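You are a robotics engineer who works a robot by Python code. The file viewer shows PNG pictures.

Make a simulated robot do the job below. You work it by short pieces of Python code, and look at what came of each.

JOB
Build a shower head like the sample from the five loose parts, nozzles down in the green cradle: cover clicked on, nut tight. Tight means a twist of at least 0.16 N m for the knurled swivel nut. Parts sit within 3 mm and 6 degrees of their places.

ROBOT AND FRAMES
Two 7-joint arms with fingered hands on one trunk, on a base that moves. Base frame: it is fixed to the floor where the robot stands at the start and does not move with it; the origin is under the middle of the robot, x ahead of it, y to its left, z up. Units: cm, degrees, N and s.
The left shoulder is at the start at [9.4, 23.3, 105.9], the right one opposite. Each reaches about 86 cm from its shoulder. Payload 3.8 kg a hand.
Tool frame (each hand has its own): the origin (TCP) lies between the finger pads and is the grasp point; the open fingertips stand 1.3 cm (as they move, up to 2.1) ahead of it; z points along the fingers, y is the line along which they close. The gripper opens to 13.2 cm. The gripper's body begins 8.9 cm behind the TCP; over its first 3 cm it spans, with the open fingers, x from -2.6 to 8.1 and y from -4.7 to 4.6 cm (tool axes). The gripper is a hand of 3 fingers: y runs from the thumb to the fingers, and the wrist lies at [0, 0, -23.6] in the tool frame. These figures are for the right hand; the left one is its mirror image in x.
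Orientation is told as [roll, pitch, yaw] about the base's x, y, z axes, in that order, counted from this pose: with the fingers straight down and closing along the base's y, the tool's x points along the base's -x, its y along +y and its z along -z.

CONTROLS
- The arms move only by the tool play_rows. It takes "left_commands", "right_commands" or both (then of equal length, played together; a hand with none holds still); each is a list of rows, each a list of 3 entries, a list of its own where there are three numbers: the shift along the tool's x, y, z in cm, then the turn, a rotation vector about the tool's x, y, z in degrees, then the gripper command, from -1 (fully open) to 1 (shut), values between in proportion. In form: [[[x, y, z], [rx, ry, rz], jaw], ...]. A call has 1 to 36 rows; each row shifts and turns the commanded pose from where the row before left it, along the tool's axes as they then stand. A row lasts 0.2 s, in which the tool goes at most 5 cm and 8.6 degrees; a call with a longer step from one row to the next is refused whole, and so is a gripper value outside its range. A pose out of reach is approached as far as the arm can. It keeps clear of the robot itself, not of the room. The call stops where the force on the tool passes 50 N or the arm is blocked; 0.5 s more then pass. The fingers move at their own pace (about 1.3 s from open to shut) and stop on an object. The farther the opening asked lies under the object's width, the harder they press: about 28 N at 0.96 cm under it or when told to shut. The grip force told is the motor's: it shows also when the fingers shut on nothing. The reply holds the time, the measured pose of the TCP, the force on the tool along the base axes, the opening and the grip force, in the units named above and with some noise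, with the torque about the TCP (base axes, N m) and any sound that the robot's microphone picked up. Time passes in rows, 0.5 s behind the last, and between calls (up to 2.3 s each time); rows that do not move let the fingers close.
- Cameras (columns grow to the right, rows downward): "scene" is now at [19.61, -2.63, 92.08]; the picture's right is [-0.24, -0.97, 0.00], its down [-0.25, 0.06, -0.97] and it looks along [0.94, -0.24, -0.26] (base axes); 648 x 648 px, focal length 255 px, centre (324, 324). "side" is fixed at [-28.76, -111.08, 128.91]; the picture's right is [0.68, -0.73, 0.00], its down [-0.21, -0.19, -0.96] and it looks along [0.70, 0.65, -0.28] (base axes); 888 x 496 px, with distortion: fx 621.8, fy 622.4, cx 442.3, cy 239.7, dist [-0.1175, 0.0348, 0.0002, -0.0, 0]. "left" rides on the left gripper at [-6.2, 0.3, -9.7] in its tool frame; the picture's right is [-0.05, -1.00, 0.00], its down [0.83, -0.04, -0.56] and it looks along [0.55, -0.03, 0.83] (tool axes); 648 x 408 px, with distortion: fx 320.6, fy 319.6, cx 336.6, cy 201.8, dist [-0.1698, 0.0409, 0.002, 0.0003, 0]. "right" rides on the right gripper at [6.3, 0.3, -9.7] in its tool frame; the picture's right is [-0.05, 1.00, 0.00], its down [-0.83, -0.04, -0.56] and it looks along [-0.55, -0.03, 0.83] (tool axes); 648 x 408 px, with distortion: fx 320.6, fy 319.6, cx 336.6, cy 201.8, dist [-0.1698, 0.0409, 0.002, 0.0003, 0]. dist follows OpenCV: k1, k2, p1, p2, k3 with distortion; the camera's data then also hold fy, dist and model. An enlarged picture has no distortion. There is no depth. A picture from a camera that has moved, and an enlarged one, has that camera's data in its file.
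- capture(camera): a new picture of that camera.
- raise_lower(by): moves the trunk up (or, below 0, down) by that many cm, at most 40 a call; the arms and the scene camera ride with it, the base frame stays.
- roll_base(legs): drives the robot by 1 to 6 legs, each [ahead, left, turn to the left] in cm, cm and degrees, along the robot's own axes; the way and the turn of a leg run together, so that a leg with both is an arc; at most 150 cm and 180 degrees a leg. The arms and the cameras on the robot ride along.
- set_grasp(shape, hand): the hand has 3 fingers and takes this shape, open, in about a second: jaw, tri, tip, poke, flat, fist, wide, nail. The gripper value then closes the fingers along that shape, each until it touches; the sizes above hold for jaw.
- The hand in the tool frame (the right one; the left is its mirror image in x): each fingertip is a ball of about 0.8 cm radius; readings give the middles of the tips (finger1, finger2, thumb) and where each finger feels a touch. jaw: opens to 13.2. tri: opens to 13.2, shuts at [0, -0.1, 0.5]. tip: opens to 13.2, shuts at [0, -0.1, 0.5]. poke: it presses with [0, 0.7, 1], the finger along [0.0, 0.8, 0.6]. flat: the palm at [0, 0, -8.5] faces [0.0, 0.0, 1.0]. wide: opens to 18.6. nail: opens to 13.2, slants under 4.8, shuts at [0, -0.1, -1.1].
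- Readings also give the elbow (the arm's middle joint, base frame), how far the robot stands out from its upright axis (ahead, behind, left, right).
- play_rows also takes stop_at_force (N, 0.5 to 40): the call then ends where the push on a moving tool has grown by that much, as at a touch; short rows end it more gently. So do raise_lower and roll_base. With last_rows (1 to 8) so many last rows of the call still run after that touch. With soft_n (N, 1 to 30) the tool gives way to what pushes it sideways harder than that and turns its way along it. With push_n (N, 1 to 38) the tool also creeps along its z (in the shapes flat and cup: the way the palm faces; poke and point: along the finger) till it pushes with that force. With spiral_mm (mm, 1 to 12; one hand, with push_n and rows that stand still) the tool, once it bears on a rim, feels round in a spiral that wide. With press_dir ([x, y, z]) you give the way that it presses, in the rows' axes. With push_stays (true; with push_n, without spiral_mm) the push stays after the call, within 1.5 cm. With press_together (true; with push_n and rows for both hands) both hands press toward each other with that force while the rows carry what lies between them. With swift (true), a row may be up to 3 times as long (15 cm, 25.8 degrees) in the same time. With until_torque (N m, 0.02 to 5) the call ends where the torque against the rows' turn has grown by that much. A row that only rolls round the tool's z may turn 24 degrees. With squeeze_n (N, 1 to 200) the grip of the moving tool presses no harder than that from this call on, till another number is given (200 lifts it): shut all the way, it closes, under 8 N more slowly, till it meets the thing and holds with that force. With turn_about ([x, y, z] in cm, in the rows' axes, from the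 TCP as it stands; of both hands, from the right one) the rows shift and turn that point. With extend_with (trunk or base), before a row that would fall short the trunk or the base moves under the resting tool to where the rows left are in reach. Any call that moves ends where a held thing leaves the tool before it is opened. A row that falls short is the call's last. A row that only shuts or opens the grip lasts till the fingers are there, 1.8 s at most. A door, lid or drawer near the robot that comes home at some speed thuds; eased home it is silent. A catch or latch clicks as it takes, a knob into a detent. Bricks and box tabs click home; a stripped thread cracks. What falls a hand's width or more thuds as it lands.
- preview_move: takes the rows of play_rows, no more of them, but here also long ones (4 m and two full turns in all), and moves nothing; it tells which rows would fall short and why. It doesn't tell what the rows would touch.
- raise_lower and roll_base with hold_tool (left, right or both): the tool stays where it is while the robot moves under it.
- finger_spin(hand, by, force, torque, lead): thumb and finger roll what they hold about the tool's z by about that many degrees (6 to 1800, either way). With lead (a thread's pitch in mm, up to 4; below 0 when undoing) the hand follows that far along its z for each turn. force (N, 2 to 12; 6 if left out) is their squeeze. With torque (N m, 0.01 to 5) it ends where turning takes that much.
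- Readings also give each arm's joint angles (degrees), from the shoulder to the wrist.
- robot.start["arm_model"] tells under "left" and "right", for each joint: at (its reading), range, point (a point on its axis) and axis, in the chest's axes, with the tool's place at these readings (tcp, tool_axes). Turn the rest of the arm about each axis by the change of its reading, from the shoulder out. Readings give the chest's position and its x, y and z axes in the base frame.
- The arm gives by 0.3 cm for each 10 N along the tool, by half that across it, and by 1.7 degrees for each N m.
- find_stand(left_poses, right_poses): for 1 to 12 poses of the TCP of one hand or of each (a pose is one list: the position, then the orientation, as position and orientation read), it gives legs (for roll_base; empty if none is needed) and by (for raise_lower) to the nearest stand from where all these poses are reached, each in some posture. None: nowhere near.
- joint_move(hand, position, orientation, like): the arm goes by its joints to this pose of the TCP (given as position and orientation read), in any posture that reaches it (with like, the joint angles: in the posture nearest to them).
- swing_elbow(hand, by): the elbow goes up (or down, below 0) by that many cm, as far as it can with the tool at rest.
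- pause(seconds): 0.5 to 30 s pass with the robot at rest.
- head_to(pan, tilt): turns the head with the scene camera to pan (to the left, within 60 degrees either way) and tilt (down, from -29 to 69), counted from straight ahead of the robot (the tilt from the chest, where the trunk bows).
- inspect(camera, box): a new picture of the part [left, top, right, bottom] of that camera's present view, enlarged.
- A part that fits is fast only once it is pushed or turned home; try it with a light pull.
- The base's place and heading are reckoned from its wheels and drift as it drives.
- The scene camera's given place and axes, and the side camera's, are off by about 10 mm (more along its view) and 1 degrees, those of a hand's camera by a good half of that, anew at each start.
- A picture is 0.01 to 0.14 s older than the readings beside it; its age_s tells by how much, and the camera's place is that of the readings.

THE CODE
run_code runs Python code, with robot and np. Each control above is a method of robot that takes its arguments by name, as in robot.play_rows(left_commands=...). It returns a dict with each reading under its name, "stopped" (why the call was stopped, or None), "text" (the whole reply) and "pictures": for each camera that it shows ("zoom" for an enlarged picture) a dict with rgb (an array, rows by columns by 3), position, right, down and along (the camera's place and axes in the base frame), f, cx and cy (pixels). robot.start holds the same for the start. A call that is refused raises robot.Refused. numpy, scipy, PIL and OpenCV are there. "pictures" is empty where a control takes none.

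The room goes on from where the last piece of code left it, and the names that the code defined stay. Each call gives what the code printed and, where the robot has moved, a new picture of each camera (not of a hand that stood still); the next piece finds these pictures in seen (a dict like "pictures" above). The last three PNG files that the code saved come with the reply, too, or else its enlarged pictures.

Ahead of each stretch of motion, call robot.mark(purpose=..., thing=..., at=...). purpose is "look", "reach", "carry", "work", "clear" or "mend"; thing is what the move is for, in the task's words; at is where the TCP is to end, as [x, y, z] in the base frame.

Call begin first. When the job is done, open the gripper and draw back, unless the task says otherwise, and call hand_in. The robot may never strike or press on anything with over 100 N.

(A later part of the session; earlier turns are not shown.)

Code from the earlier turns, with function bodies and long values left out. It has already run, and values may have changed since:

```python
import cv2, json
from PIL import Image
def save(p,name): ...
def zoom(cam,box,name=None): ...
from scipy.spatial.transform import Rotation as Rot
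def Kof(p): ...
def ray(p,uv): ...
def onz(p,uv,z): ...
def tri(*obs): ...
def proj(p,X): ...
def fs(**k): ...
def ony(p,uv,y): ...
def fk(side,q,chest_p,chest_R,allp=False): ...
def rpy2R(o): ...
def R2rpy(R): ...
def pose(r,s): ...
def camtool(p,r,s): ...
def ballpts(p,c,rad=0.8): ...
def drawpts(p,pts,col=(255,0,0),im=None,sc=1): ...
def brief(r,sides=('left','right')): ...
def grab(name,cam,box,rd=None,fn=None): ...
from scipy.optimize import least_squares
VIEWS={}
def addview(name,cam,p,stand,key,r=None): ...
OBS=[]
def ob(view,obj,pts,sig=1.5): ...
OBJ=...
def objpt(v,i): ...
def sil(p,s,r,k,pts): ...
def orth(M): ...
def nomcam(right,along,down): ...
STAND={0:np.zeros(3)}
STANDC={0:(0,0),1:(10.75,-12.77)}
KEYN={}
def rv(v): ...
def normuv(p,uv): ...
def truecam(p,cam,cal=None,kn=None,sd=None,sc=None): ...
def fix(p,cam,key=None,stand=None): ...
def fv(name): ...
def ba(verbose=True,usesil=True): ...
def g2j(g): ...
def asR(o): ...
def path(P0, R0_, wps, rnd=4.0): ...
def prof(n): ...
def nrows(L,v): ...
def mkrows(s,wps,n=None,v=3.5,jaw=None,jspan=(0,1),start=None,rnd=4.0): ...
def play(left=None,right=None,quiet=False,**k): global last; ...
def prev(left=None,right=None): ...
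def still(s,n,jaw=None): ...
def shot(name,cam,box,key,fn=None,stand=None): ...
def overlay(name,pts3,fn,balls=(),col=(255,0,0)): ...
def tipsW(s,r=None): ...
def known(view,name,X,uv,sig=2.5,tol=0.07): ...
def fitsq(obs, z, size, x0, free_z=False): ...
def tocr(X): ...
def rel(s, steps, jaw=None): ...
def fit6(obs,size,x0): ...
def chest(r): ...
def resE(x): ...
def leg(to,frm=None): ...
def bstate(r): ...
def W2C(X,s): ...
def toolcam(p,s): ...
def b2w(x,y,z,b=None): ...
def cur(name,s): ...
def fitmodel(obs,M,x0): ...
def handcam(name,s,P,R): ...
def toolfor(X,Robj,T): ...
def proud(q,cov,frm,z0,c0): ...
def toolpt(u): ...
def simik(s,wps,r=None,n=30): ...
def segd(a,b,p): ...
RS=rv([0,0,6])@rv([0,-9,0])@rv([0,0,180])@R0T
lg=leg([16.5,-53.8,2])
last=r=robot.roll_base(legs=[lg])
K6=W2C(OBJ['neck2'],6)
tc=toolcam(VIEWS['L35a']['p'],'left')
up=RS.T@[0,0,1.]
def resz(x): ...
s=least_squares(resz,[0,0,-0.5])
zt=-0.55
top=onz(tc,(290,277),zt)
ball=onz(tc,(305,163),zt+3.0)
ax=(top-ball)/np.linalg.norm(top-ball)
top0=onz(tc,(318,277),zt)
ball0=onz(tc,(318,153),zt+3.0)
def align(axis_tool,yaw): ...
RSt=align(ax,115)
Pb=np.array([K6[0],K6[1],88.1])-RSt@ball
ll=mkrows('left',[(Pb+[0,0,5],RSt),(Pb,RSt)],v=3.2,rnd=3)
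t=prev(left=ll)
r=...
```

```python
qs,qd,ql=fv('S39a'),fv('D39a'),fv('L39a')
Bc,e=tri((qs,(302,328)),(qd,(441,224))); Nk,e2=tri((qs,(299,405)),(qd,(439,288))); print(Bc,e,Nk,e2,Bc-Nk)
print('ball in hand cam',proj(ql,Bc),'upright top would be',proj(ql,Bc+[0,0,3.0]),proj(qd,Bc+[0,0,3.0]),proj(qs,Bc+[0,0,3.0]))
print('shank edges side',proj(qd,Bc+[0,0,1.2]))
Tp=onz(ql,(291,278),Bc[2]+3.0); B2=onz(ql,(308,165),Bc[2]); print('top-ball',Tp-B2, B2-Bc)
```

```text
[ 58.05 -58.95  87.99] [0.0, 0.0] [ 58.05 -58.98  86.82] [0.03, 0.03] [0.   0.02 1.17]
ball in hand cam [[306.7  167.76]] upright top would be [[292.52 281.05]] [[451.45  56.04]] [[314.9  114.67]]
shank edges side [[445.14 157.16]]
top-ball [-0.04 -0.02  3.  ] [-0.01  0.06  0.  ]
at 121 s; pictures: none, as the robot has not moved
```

```python
steps=[([0,-0.01,-0.3],0)]*3+[([0,0,-0.15],0)]*2+[([0,0,-0.08],0)]*9
r=play(left=rel('left',steps),stop_at_force=2)
shot('S40a','scene',[305,275,385,355],'S40','z1.png',stand=6)
shot('D40a','side',[535,282,590,330],'side','z2.png')
shot('L40a','left',[250,100,430,260],'L40','z3.png',stand=6)
```

```text
t=123.6 stopped=stopped in row 11 (left hand): the force on the tool changed by as much as was asked; the commanded pose now lies on the row's line, as far along as the tool got
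 left: P=[58.31, -58.86, 89.06] O=[3.4, 6.6, 115.3] F=[0.2, -0.3, 0.4] T=[0.01, 0.01, -0.01] gap=0.4 grip=4.0 q=[96.7, 27.6, -83.6, 91.9, -89.5, 71.8, 107.2] tips=[[-1.22, 0.94, 0.53], [1.11, 0.99, 0.43], [0.03, -1.02, 0.34]]
 left_touch: [[-0.63, 0.62, 0.55], [0.62, 0.73, 0.36], [0.0, -0.26, 0.4]] | right_touch: [[0.78, 1.68, 0.48], [-0.92, 1.73, 0.57], [-0.05, -1.59, 0.36]] | left joints allow a turn about the tool's z of: [280.0, -60.0] | stopped in row 11 (left hand): the force on the tool changed by as much as was asked; the commanded pose now lies on the row's line, as far along as the tool got
at 124 s; pictures: scene, left, side, z1.png, z2.png, z3.png
```

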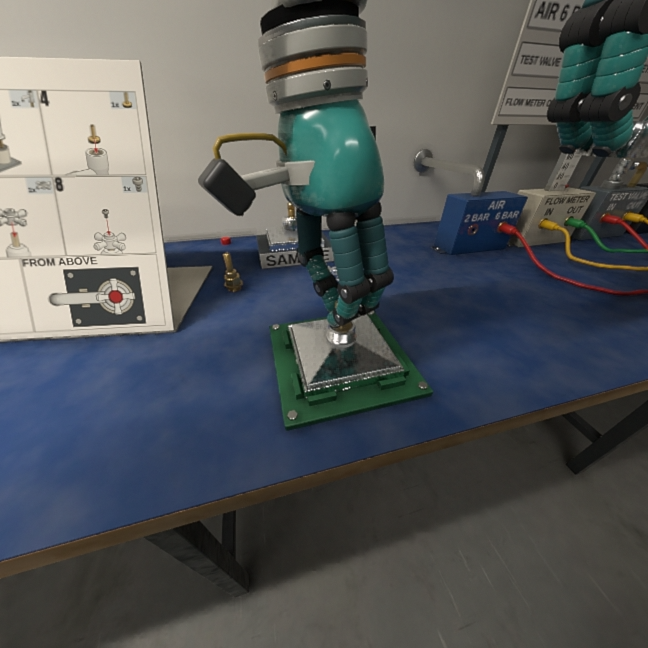

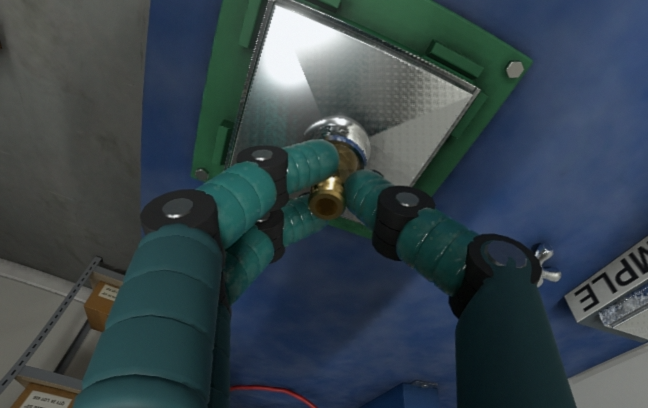

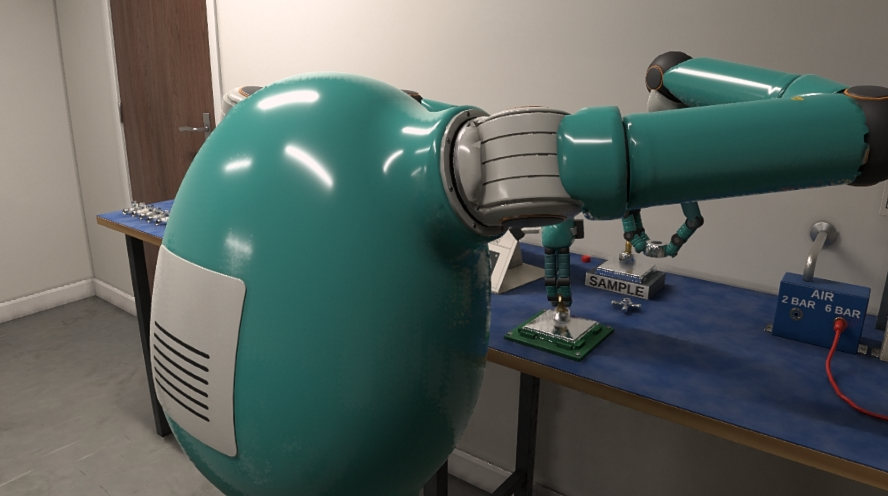

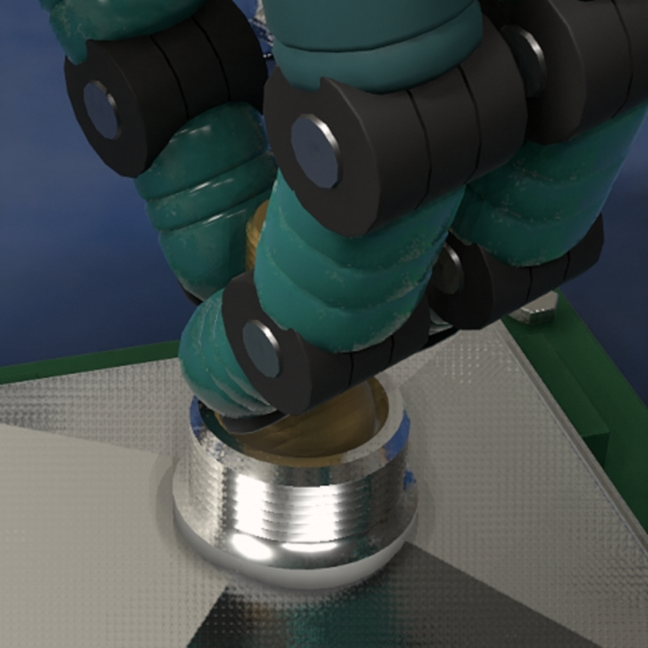

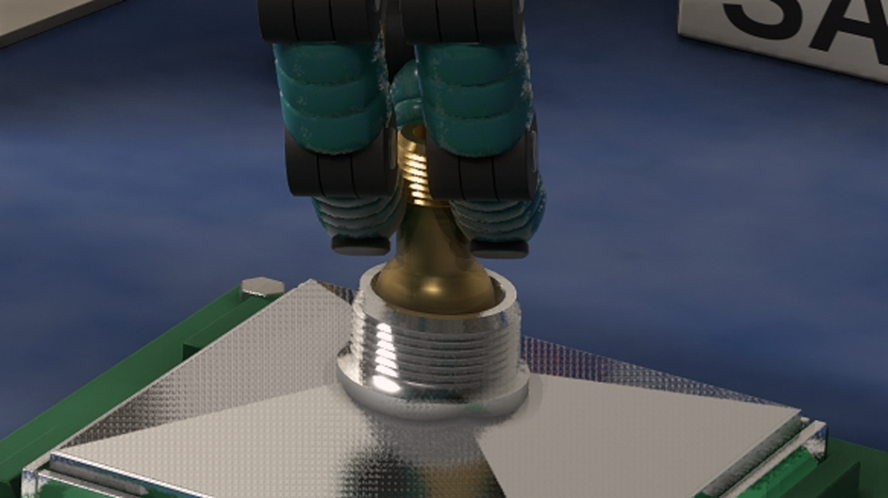

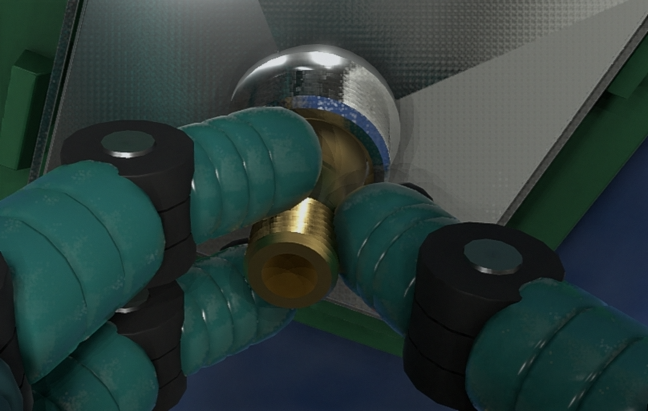

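```python
def circ(c,rad,n=48):
    t=np.linspace(0,2*np.pi,n,endpoint=False); return np.array(c)+rad*np.c_[np.cos(t),np.sin(t),0*t]
def outline(name,rings,fn=None):
    q=fv(name); im=np.ascontiguousarray(q['rgb'].copy())
    for c,rad,col in rings: im=drawpts(q,proj(q,circ(c,rad)),col=col,im=im)
    if fn: Image.fromarray(im).save(fn)
    return im
Nk=np.array([58.05,-58.98,86.82])
rings=[(Nk,1.36,(255,0,0)),(Nk+[0,0,2.5],0.68,(0,255,0)),(Nk+[0,0,1.55],0.68,(0,255,255))]
outline('D40a',rings,'z1.png'); outline('L40a',rings,'z2.png'); outline('S40a',rings,'z3.png');
```

```text
at 124 s; pictures: z1.png, z2.png, z3.png
```

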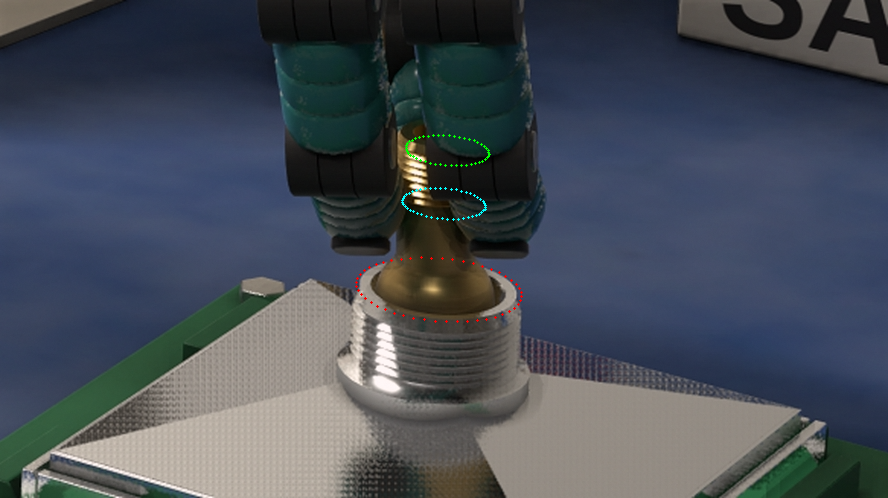

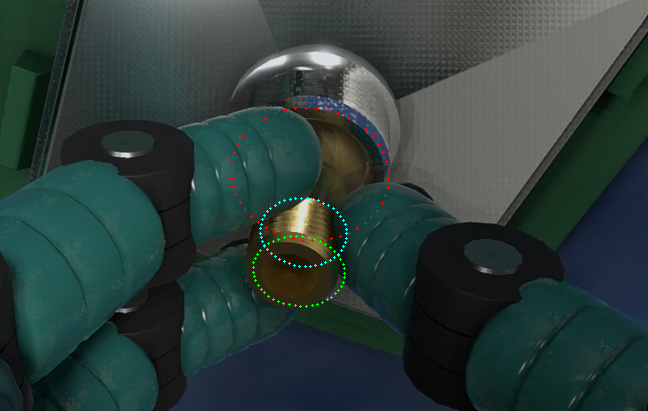

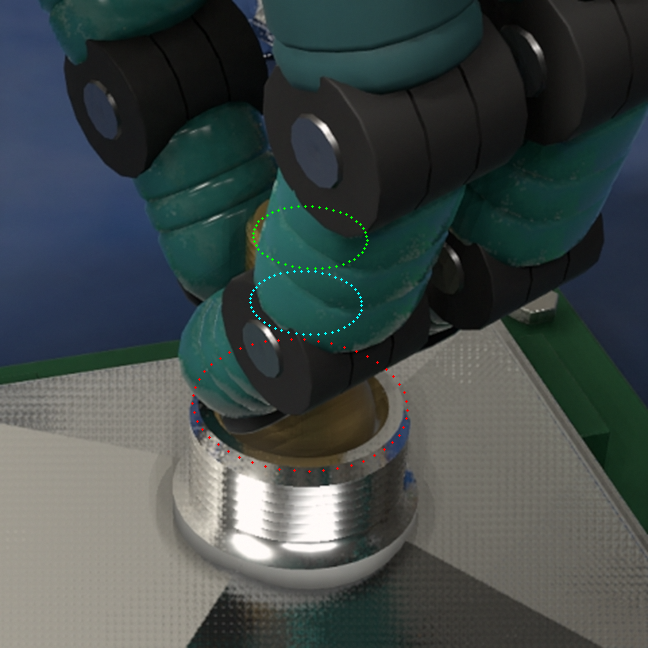

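```python
P,R=pose(last,'left')
robot.mark(purpose="clear", thing="the ball stem", at=[58,-34,101])
rows=rel('left',[([0.1,-0.06,-0.02],0)],jaw=1.0)+[[[0,0,0],[0,0,0],g2j(0.7)],[[0,0,0],[0,0,0],g2j(2.6)]]
r=play(left=rows)
shot('S41a','scene',[305,275,385,355],'S41',stand=6); shot('D41a','side',[535,282,590,330],'side'); shot('L41a','left',[250,100,430,260],'L41',stand=6)
outline('D41a',rings,'z1.png'); outline('L41a',rings,'z2.png'); outline('S41a',rings,'z3.png');
```

```text
t=125.0 stopped=None
 left: P=[58.25, -59.06, 89.12] O=[3.3, 6.6, 115.2] F=[0.3, 0.5, 0.8] T=[-0.02, 0.01, 0.0] gap=2.59 grip=0.1 q=[96.7, 27.4, -83.6, 91.5, -89.5, 71.8, 107.1] tips=[[-1.14, 2.09, 0.48], [1.22, 2.07, 0.5], [-0.07, -2.18, 0.36]]
 left_mean force: [0.33, 0.13, 0.42] | right_mean force: [-0.14, -0.04, -0.28] | right_touch: [[0.85, 1.67, 0.49], [-0.91, 1.68, 0.46], [-0.01, -1.57, 0.41]] | left joints allow a turn about the tool's z of: [270.0, -60.0]
at 125 s; pictures: scene, left, side, z1.png, z2.png, z3.png
```

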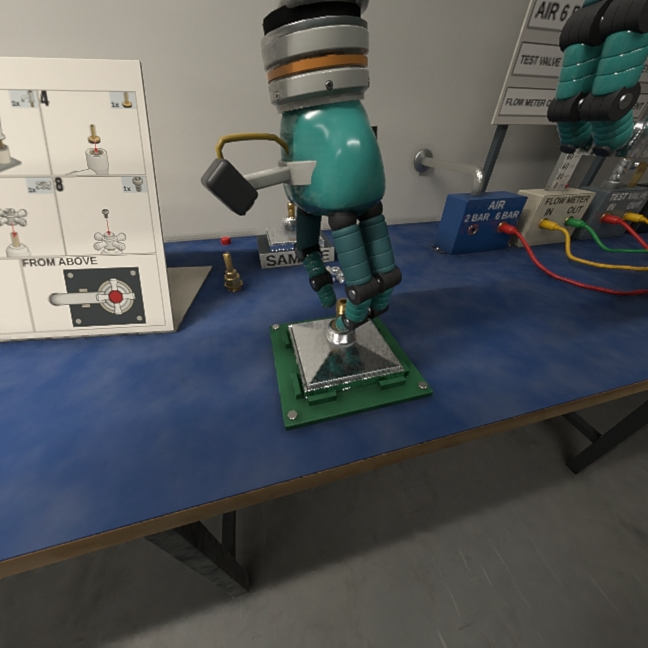

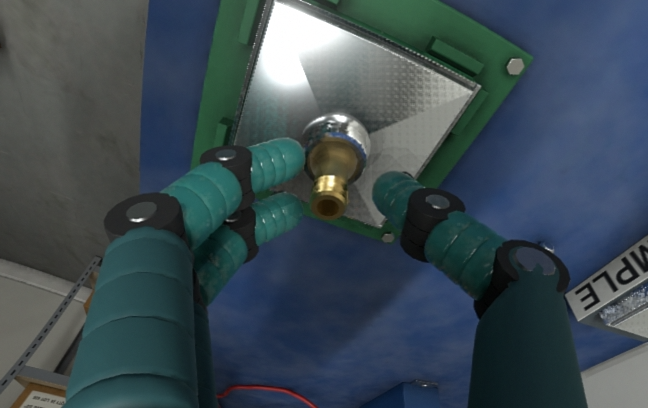

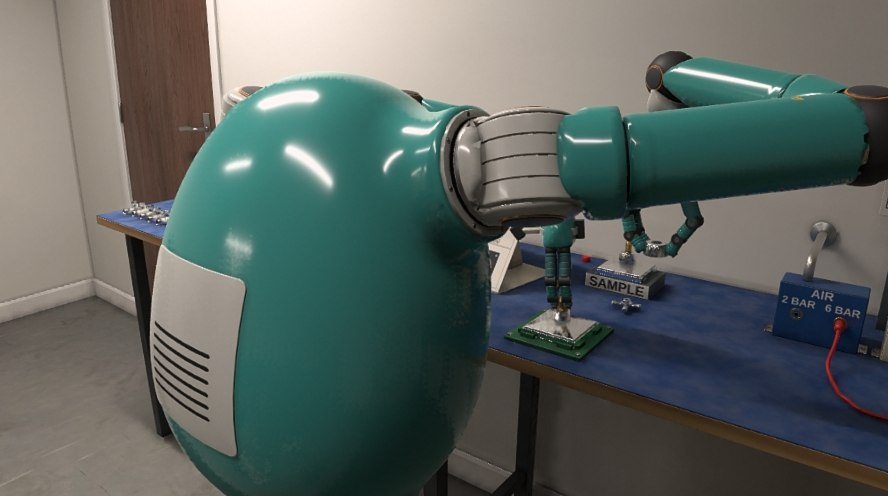

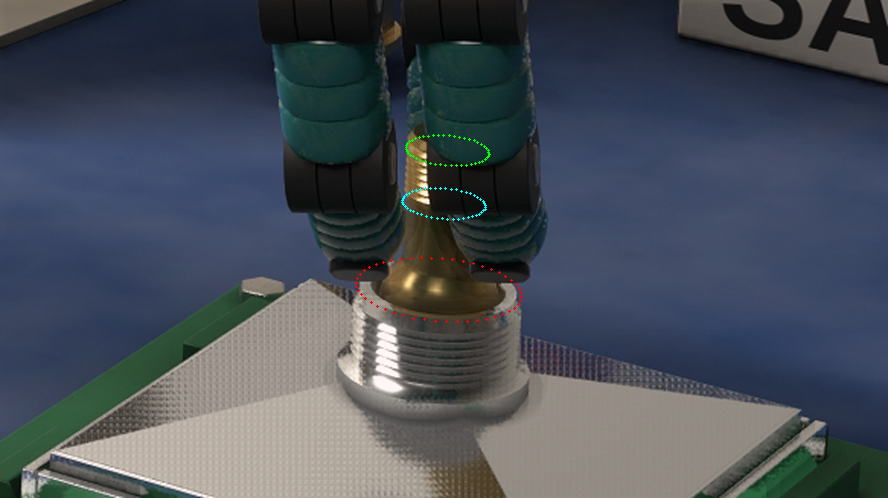

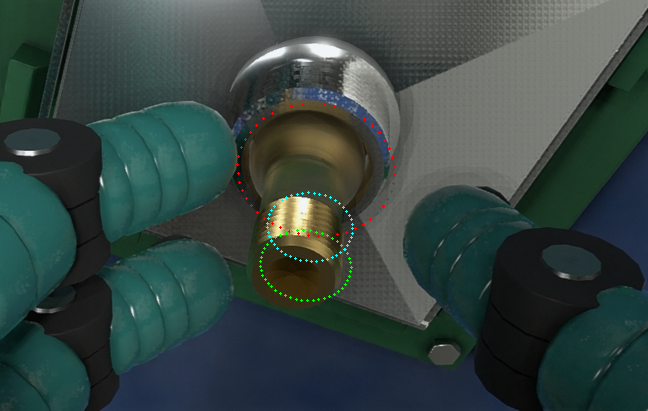

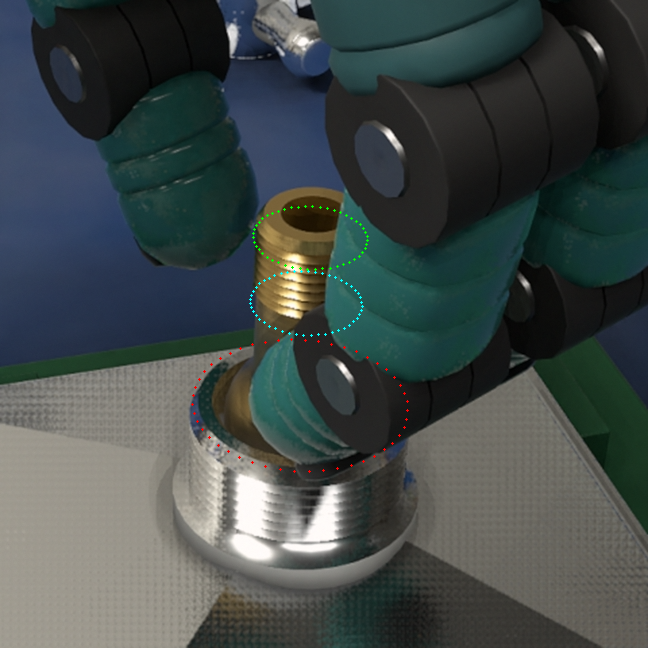

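```python
shot('R41a','right',[270,85,430,235],'R41','z3.png',stand=6)
tcr=toolcam(VIEWS['R19a']['p'],'right'); nc=onz(tcr,(344,291),-0.43); print('nut top centre in tool',nc)
P,R=pose(last,'left'); n=26
ll=mkrows('left',[(P+[0,0,7],R),([54,-32,101],[0,0,110])],n=11,jaw=g2j(6),jspan=(0.3,1),rnd=3); jl=ll[-1][2]
ll+=[[[0,0,0],[0,0,0],jl]]*(n-len(ll))
Rn=rpy2R([0,0,160]); Pn=np.array([K6[0],K6[1],91.8])-Rn@[nc[0],nc[1],0]
Pr,Rr=pose(last,'right')
rr=mkrows('right',[([55.5,-74,101],[0,0,60]),(Pn+[0,-1,4.5],[0,0,138]),(Pn,Rn)],n=n,rnd=3)
print(max(np.linalg.norm(x[1]) for x in rr),max(np.linalg.norm(x[0]) for x in ll),Pn)
t=prev(ll,rr)
o=simik('right',[([55.5,-74,101],[0,0,60]),(Pn+[0,-1,4.5],[0,0,138]),(Pn,Rn)],n=25); print(o[-1][0],o[-1][1][3])
```

```text
nut top centre in tool [ 0.11  0.16 -0.43]
6.904400011586814 4.352901901031081 [ 57.98 -59.09  91.8 ]
every row is in reach
left fingertips at the last pose, as now bent (base frame): [[51.7, -31.6, 100.5], [52.6, -33.8, 100.5], [56.1, -31.3, 100.6]]
right fingertips at the last pose, as now bent (base frame): [[58.2, -61.7, 91.2], [56.0, -60.8, 91.2], [58.6, -57.1, 91.3]]
[  82.52   42.79  -66.13  107.26   82.64  -93.06 -168.38] [ 50.74 -88.09 114.22]
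at 125 s; pictures: scene, side, z3.png
```

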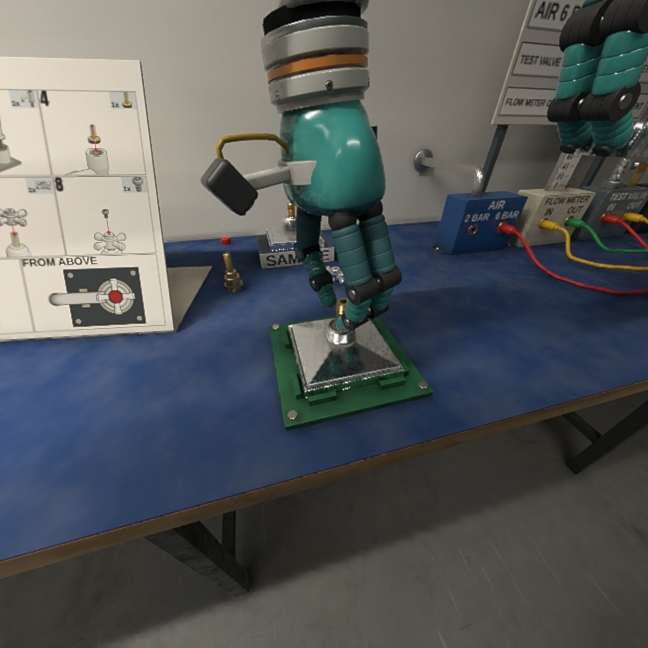

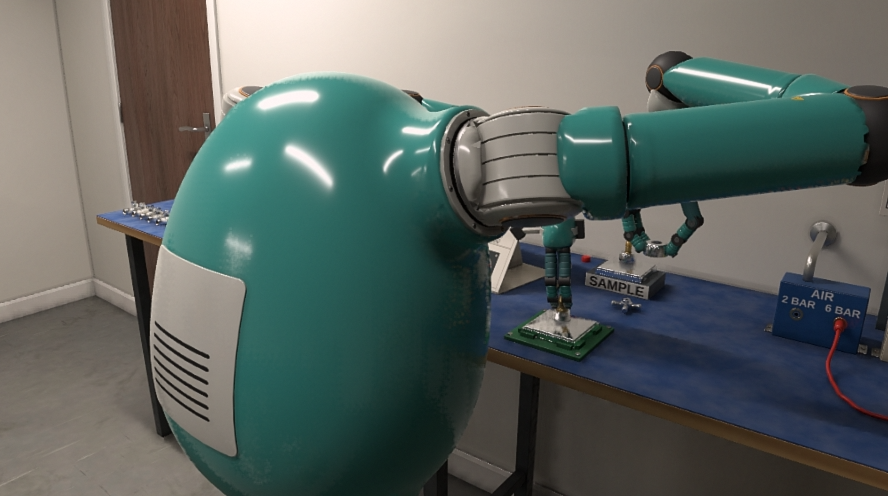

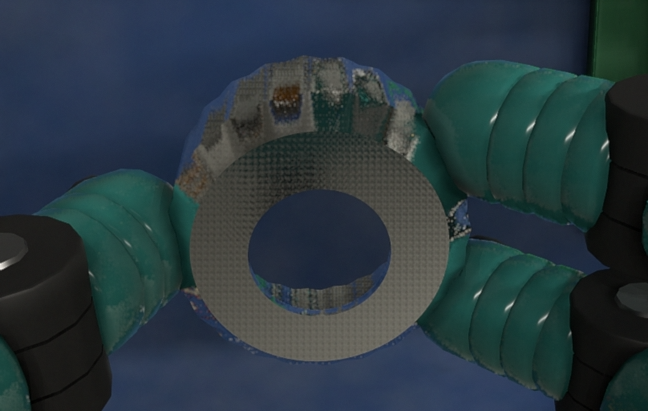

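```python
Rn=rpy2R([0,0,150]); Pn=np.array([K6[0],K6[1],91.8])-Rn@[nc[0],nc[1],0]; n=24
ll=ll[:n]
rr=mkrows('right',[([55.5,-74,101],[0,0,58]),(Pn+[0,-1,4.5],[0,0,130]),(Pn,Rn)],n=n,rnd=3)
robot.mark(purpose="carry", thing="the knurled swivel nut", at=[round(Pn[0],1),round(Pn[1],1),87.8])
r=play(ll,rr)
shot('S42a','scene',[300,265,390,355],'S42','z1.png',stand=6); shot('D42a','side',[533,275,593,330],'side','z2.png'); shot('R42a','right',[270,85,430,235],'R42','z3.png',stand=6)
```

```text
t=130.0 stopped=None
 left: P=[54.19, -32.11, 100.97] O=[-0.1, -0.3, 110.0] F=[0.0, -0.5, 0.2] T=[0.02, 0.0, 0.0] gap=5.95 grip=0.0 q=[98.2, 74.4, -76.0, 122.2, -77.6, 85.7, 87.3] tips=[[-1.25, 3.8, 0.59], [1.2, 3.82, 0.49], [0.07, -3.91, 0.32]]
 right: P=[57.91, -59.09, 91.73] O=[0.2, 0.1, 150.1] F=[-0.1, 0.7, -0.2] T=[-0.01, -0.03, -0.03] gap=2.91 grip=9.7 q=[82.3, 42.6, -65.5, 107.3, 82.5, -93.8, -158.5] tips=[[1.23, 2.2, 0.37], [-1.19, 2.14, 0.55], [-0.03, -2.22, 0.47]]
 right_touch: [[0.79, 1.76, 0.4], [-0.92, 1.63, 0.47], [0.03, -1.62, 0.4]] | left joints allow a turn about the tool's z of: [260.0, -80.0] | right joints allow a turn about the tool's z of: [330.0, -10.0]
at 130 s; pictures: scene, right, left, side, z1.png, z2.png, z3.png
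```

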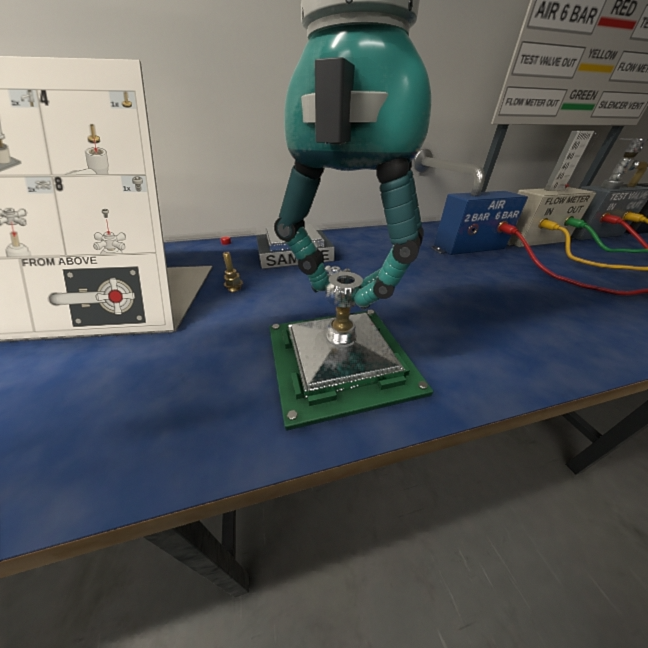

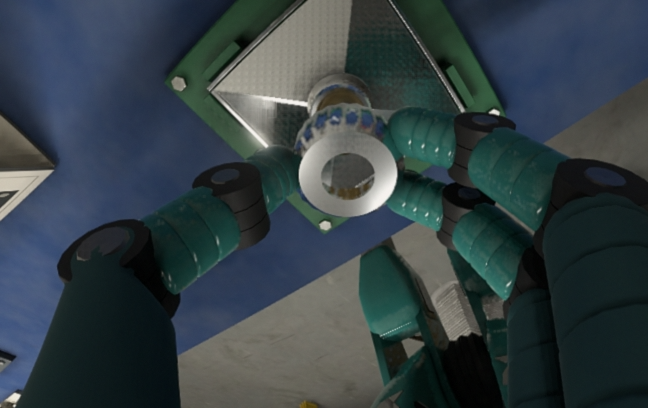

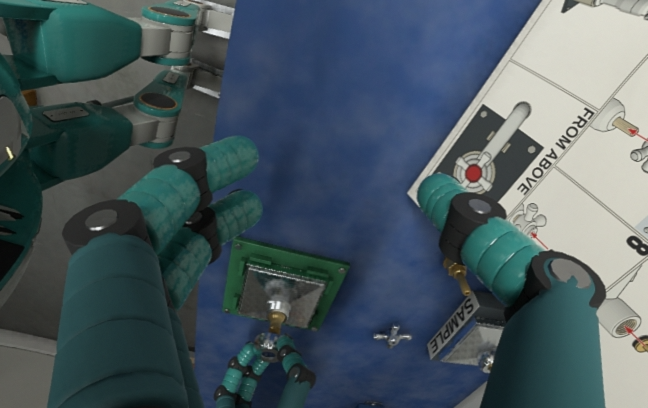

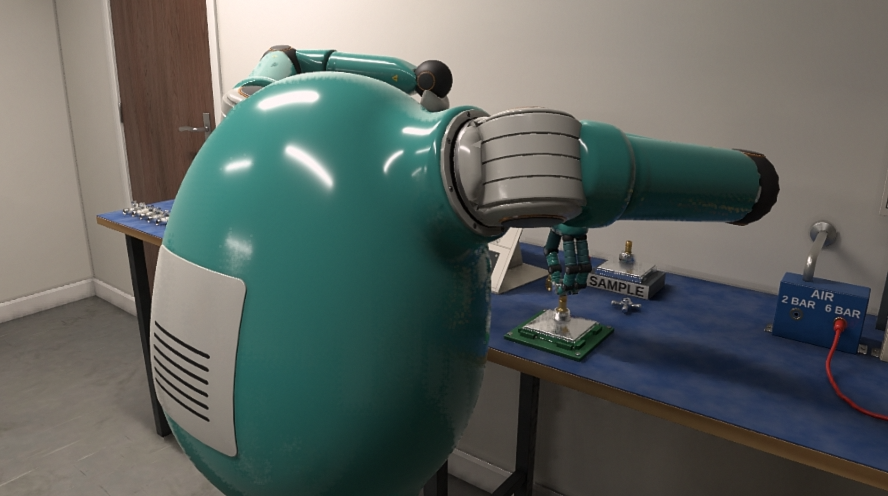

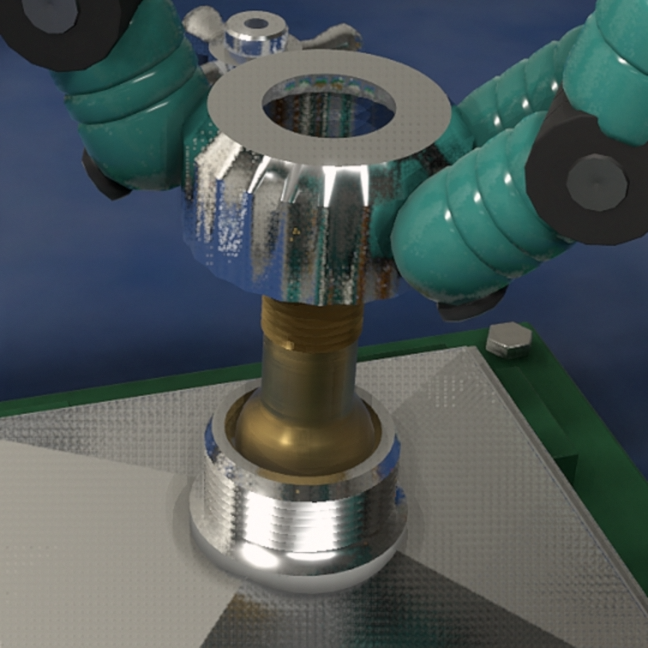

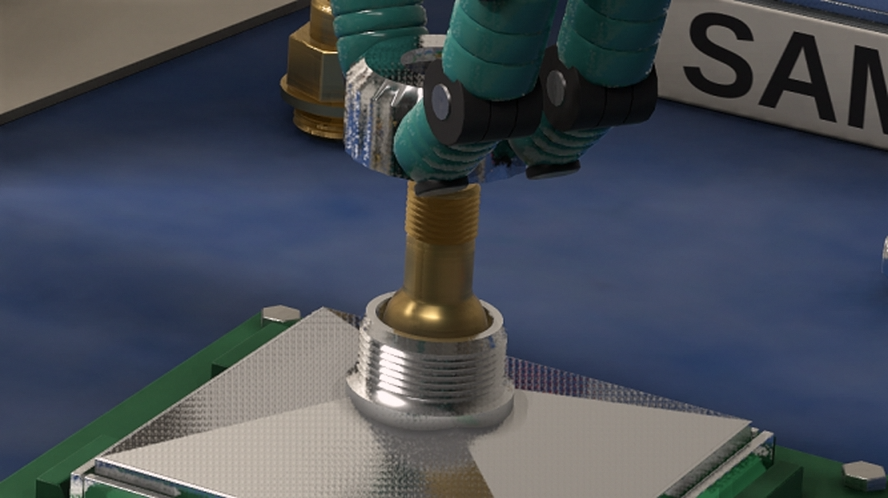

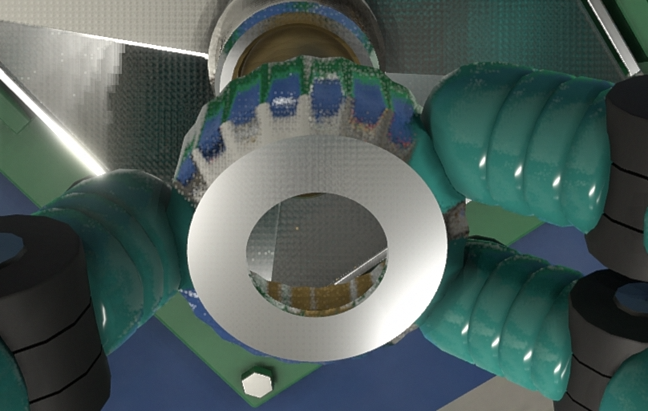

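```python
shot('L42a','left',[235,270,315,370],'L42','z3.png',stand=6)
def circ3(c,axis,rad,n=180):
    axis=np.array(axis,float);axis/=np.linalg.norm(axis);a=np.cross(axis,[0,1,0]);a/=np.linalg.norm(a);b=np.cross(axis,a)
    t=np.linspace(0,2*np.pi,n+1); return np.array(c)+rad*(np.outer(np.cos(t),a)+np.outer(np.sin(t),b))
def polyd(poly,u):
    a=poly[:-1];d=poly[1:]-a;t=np.clip(((u-a)*d).sum(1)/(d*d).sum(1),0,1);e=u-(a+t[:,None]*d);k=np.argmin((e*e).sum(1))
    return np.sign(d[k,0]*e[k,1]-d[k,1]*e[k,0])*np.linalg.norm(e[k])
def fitrings(obs,x0,prior=None):
    # x: centre(3), tilt(2), then named params; obs: (q, fn(x)->(offset along axis, radius), pts)
    def res(x):
        axis=np.array([x[3],x[4],1.]);axis/=np.linalg.norm(axis);R=[]
        for q,fn,pts in obs:
            h,rad=fn(x);poly=proj(q,circ3(x[:3]+h*axis,axis,rad))
            R+= [polyd(poly,np.array(u,float)) for u in pts]
        if prior: R+=list(prior(x))
        return R
    s=least_squares(res,np.array(x0,float),diff_step=None,x_scale=1.0); return s.x,np.round(s.fun,1)
ob('R42a','bolts',[(257,384),None,None,None]); shot('R42','right',None,'R42',stand=6); ob('R42','bolts',[(326,225),(178,83),None,None],0.7)
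OBS[:]=[o for o in OBS if not (o[0]=='R42a')]
ob('S42a','bolts',[None,None,(509,337),None]); ob('S42a','neck2',[(302,428)]); ob('D42a','neck2',[(435,316)])
print(proj(fv('R42'),[objpt(OBJ['bolts'],i) for i in range(4)]))
ba(False); print(OBJ['neck2'],KEYN['R42'],KEYN['S42'])
qs,qd,qr=fv('S42a'),fv('D42a'),fv('R42a')
TOP=lambda x:(0,x[5]); HOLE=lambda x:(0,x[6]); BOT=lambda x:(-x[7],x[8])
obsN=[(qs,TOP,[(207,97),(451,120),(325,49),(332,166),(240,143),(420,153)]),(qs,HOLE,[(262,102),(397,112),(328,74),(331,139)]),(qs,BOT,[(325,305),(270,298),(225,280),(385,297)]),
      (qd,BOT,[(345,150),(365,168),(395,178),(500,180)]),(qd,TOP,[(362,57)]),
      (qr,TOP,[(187,250),(447,245),(317,135),(317,362)]),(qr,HOLE,[(246,255),(388,252),(317,192),(317,317)]),(qr,BOT,[(320,57),(265,65),(215,100),(380,70),(410,98)])]
xn,e=fitrings(obsN,[58,-59,92.2,0,0,1.5,0.82,1.8,1.8]); print(xn,np.degrees(xn[3:5]),e)
Nk=OBJ['neck2']; print('neck',Nk)
st1,e=tri((qs,(309,375)),(qd,(440,265))); print('shank',st1,e)
print('stem axis px', proj(qs,[Nk+[0,0,h] for h in (0.8,1.5,2.2)]),proj(qd,[Nk+[0,0,h] for h in (0.8,1.5,2.2)]))
```

```text
[[325.31 225.26]
 [178.63  83.6 ]
 [360.9  -93.88]
 [492.67 115.25]]
[ 58.03 -59.01  86.85] [-0.01  0.02 -0.02  0.    0.01 -0.01] [ 0.   -0.02  0.01 -0.01 -0.02 -0.  ]
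[ 57.69 -59.02  92.14  -0.02  -0.     1.5    0.83   1.78   1.76] [-0.97 -0.23] [ 1.7  0.  -0.3 -1.  -0.7  1.3  0.6  0.5 -0.8  0.7 -0.3  0.4  0.2 -2.4 -0.6  0.9  0.5  1.1 -0.7 -0.  -0.3 -1.1  0.7 -0.5 -0.7  0.   0.2  0.5  0.9 -2.   3.1
 -1.7]
neck [ 58.03 -59.01  86.85]
shank [ 57.98 -59.05  87.87] [0.05, 0.05]
stem axis px [[305.05 382.83]
 [307.58 341.69]
 [310.19 299.13]] [[437.32 276.48]
 [439.44 242.5 ]
 [441.57 208.4 ]]
at 130 s; pictures: z3.png
```

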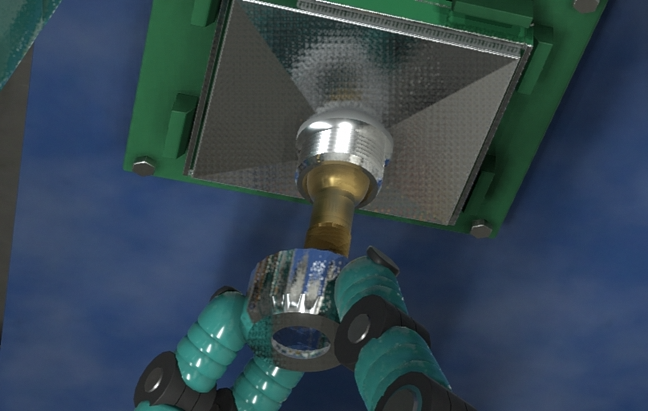

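```python
ob('L42a','bolts',[None,None,(481,228),(143,166)]); ba(False)
ql=fv('L42a'); axis=np.array([xn[3],xn[4],1.])
im=np.ascontiguousarray(ql['rgb'].copy())
for c,a,rad,col in [(xn[:3],axis,1.5,(255,0,0)),(xn[:3],axis,0.83,(255,0,0)),(xn[:3]-1.78*axis,axis,1.78,(255,255,0)),(Nk,[0,0,1],1.3,(0,255,0)),(Nk+[0,0,1.6],[0,0,1],0.68,(0,255,255))]:
    im=drawpts(ql,proj(ql,circ3(c,a,rad,40)),col=col,im=im)
Image.fromarray(cv2.resize(im[80:400,200:460],None,fx=2.5,fy=2.5,interpolation=cv2.INTER_CUBIC)).save('z1.png')
# stem axis from its silhouette edges
def fitstem(obs,base):
    def res(x):
        a=np.array([x[0],x[1],1.]);a/=np.linalg.norm(a);R=[]
        for q,pts in obs:
            for u in pts:
                o,d=ray(q,u);n=np.cross(d,a);n/=np.linalg.norm(n);R.append((abs((base-o)@n)-x[2])*50)
        return R
    s=least_squares(res,[0,0,0.66]);return np.degrees(s.x[:2]),s.x[2],np.round(s.fun,1)
print(fitstem([(qs,[(261,325),(363,328)]),(qd,[(405,215),(479,218)]),(ql,[(305,238),(351,243)])],Nk-[0,0,0.35]))
```

```text
(array([ 0.48, -0.73]), np.float64(0.6974723248174016), array([-1.4,  1. ,  0.7, -1.3, -0.3,  1.2]))
at 130 s; pictures: z1.png
```

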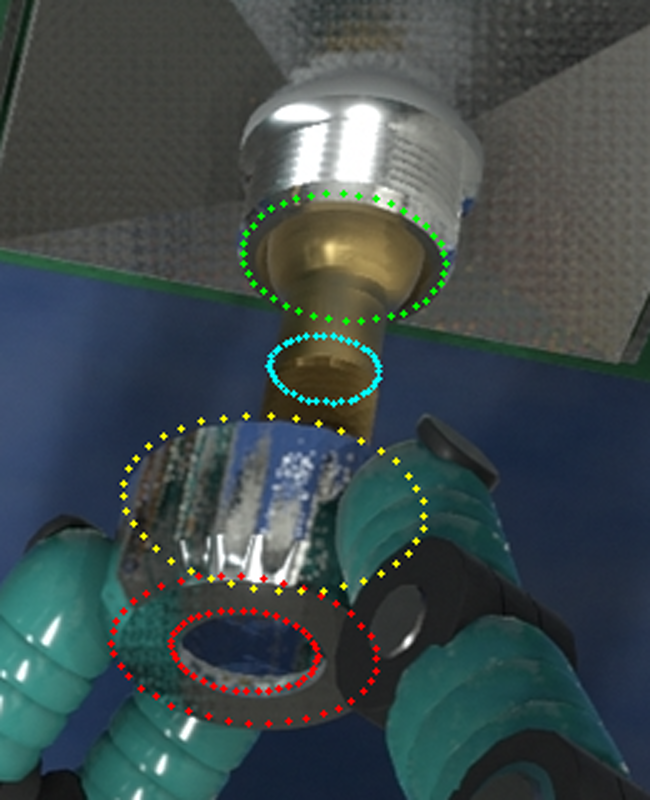

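```python
steps=[([0.145,-0.005,-0.25],[-0.1,0.5,0])]*2+[([0,0,-0.55],0)]*2+[([0,0,-0.4],0)]
r=play(right=rel('right',steps),stop_at_force=2)
shot('S43a','scene',[300,265,390,355],'S43','z1.png',stand=6); shot('D43a','side',[533,275,593,330],'side'); shot('R43a','right',[270,85,430,235],'R43','z2.png',stand=6); shot('L43a','left',[240,275,310,360],'L42','z3.png',stand=6)
```

```text
t=131.4 stopped=None
 right: P=[58.13, -59.15, 89.78] O=[0.6, -0.7, 150.1] F=[-0.1, 0.0, -0.8] T=[0.01, -0.02, 0.0] gap=2.91 grip=9.7 q=[80.6, 41.8, -66.6, 105.4, 81.1, -92.4, -160.0] tips=[[1.23, 2.2, 0.37], [-1.19, 2.14, 0.55], [-0.03, -2.22, 0.47]]
 right_touch: [[0.84, 1.7, 0.41], [-0.88, 1.55, 0.52], [0.01, -1.53, 0.36]] | right joints allow a turn about the tool's z of: [340.0, -10.0]
at 131 s; pictures: scene, right, side, z1.png, z2.png, z3.png
```

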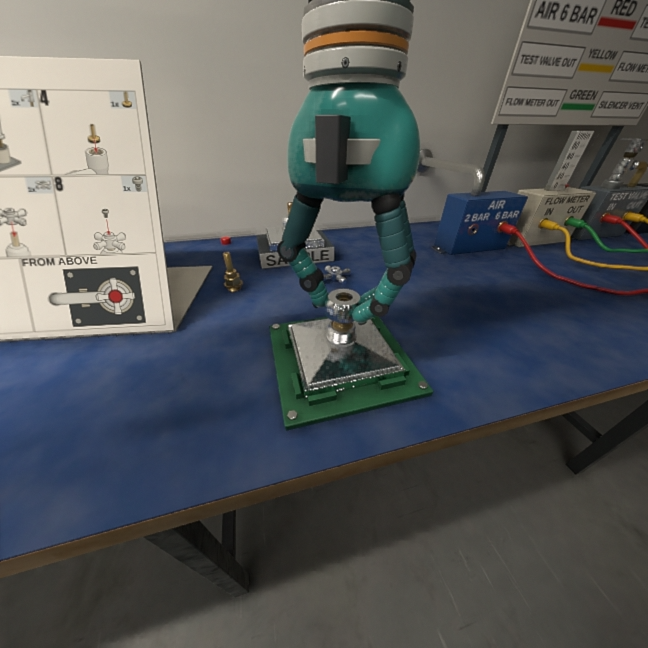

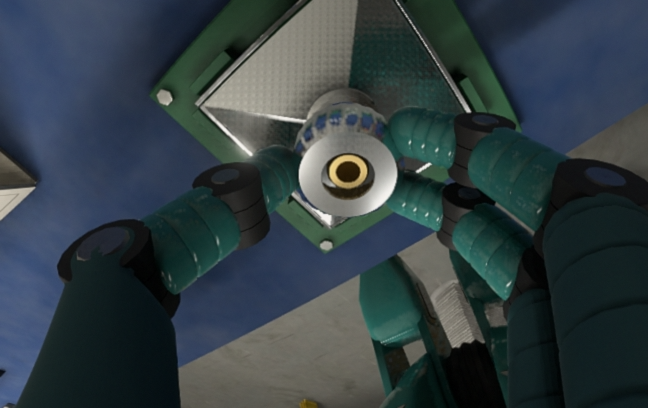

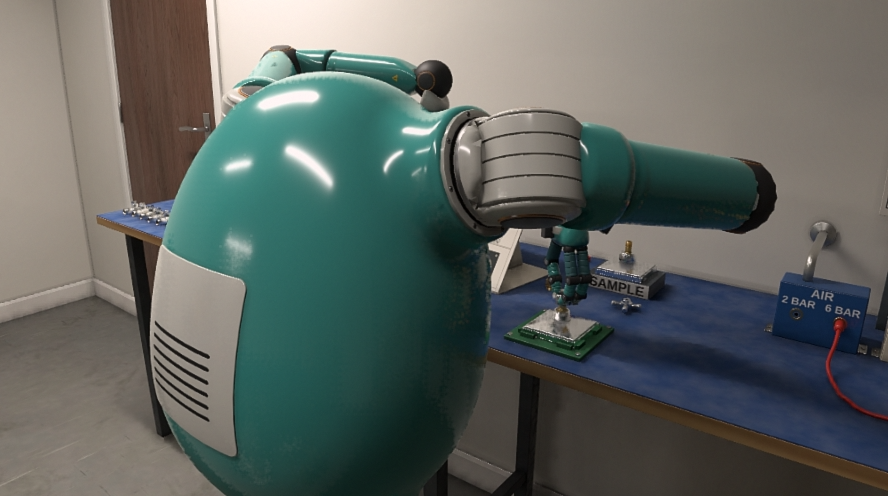

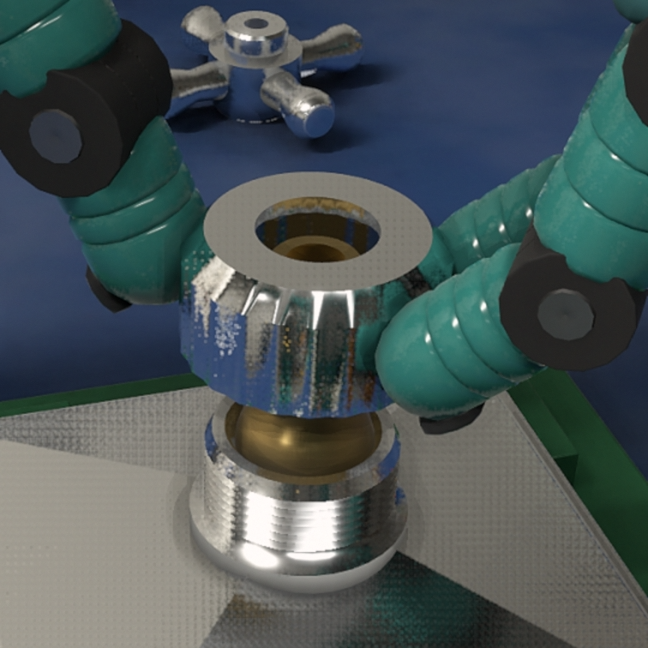

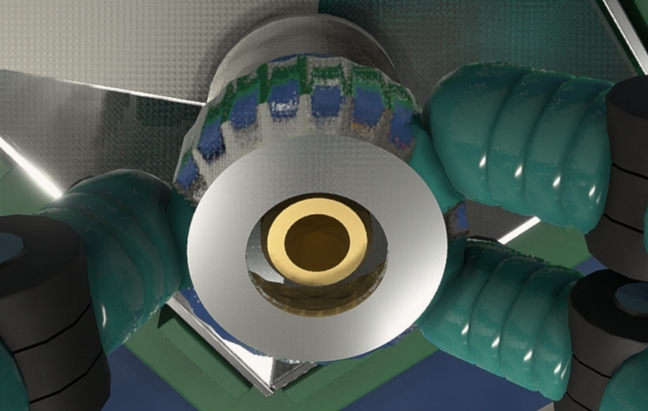

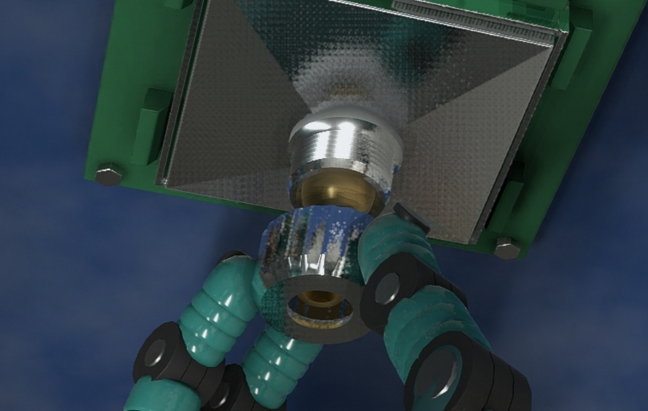

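```python
qs,qr,ql=fix(VIEWS['S43a']['p'],'scene','S42',6),fv('R43a'),fv('L43a')
a,e=tri((qs,(315,261)),(qr,(317,242))); b_,e2=tri((qs,(318,230)),(qr,(317,254))); print('stem top',a,e,'hole',b_,e2,'diff',a-b_)
print(proj(ql,[a,b_]),Nk)
```

```text
stem top [ 58.11 -59.06  89.6 ] [0.0, 0.0] hole [ 58.18 -59.09  90.03] [0.0, 0.0] diff [-0.08  0.03 -0.43]
[[323.11 288.42]
 [322.91 305.38]] [ 58.03 -59.01  86.85]
at 131 s; pictures: none, as the robot has not moved
```

```python
steps=[([-0.06,0.025,-0.1],0)]+[([0,0,-0.25],0)]*4+[([0,0,-0.1],0)]*12
r=play(right=rel('right',steps),stop_at_force=3)
shot('S44a','scene',[300,265,390,355],'S44','z1.png',stand=6); shot('D44a','side',[533,280,593,335],'side','z2.png'); shot('R44a','right',[270,85,430,235],'R44',stand=6); shot('L44a','left',[240,270,310,355],'L42','z3.png',stand=6)
```

```text
t=135.1 stopped=None
 right: P=[58.02, -59.14, 87.54] O=[0.6, -0.7, 150.1] F=[0.4, -0.4, 1.9] T=[-0.02, 0.0, 0.02] gap=2.92 grip=9.6 q=[78.8, 41.0, -68.1, 104.6, 78.7, -90.6, -160.4] tips=[[1.23, 2.2, 0.37], [-1.19, 2.14, 0.55], [-0.03, -2.22, 0.47]]
 right_touch: [[0.8, 1.77, 0.39], [-0.94, 1.63, 0.51], [-0.05, -1.69, 0.45]] | right joints allow a turn about the tool's z of: [340.0, -10.0]
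at 135 s; pictures: scene, right, side, z1.png, z2.png, z3.png
```

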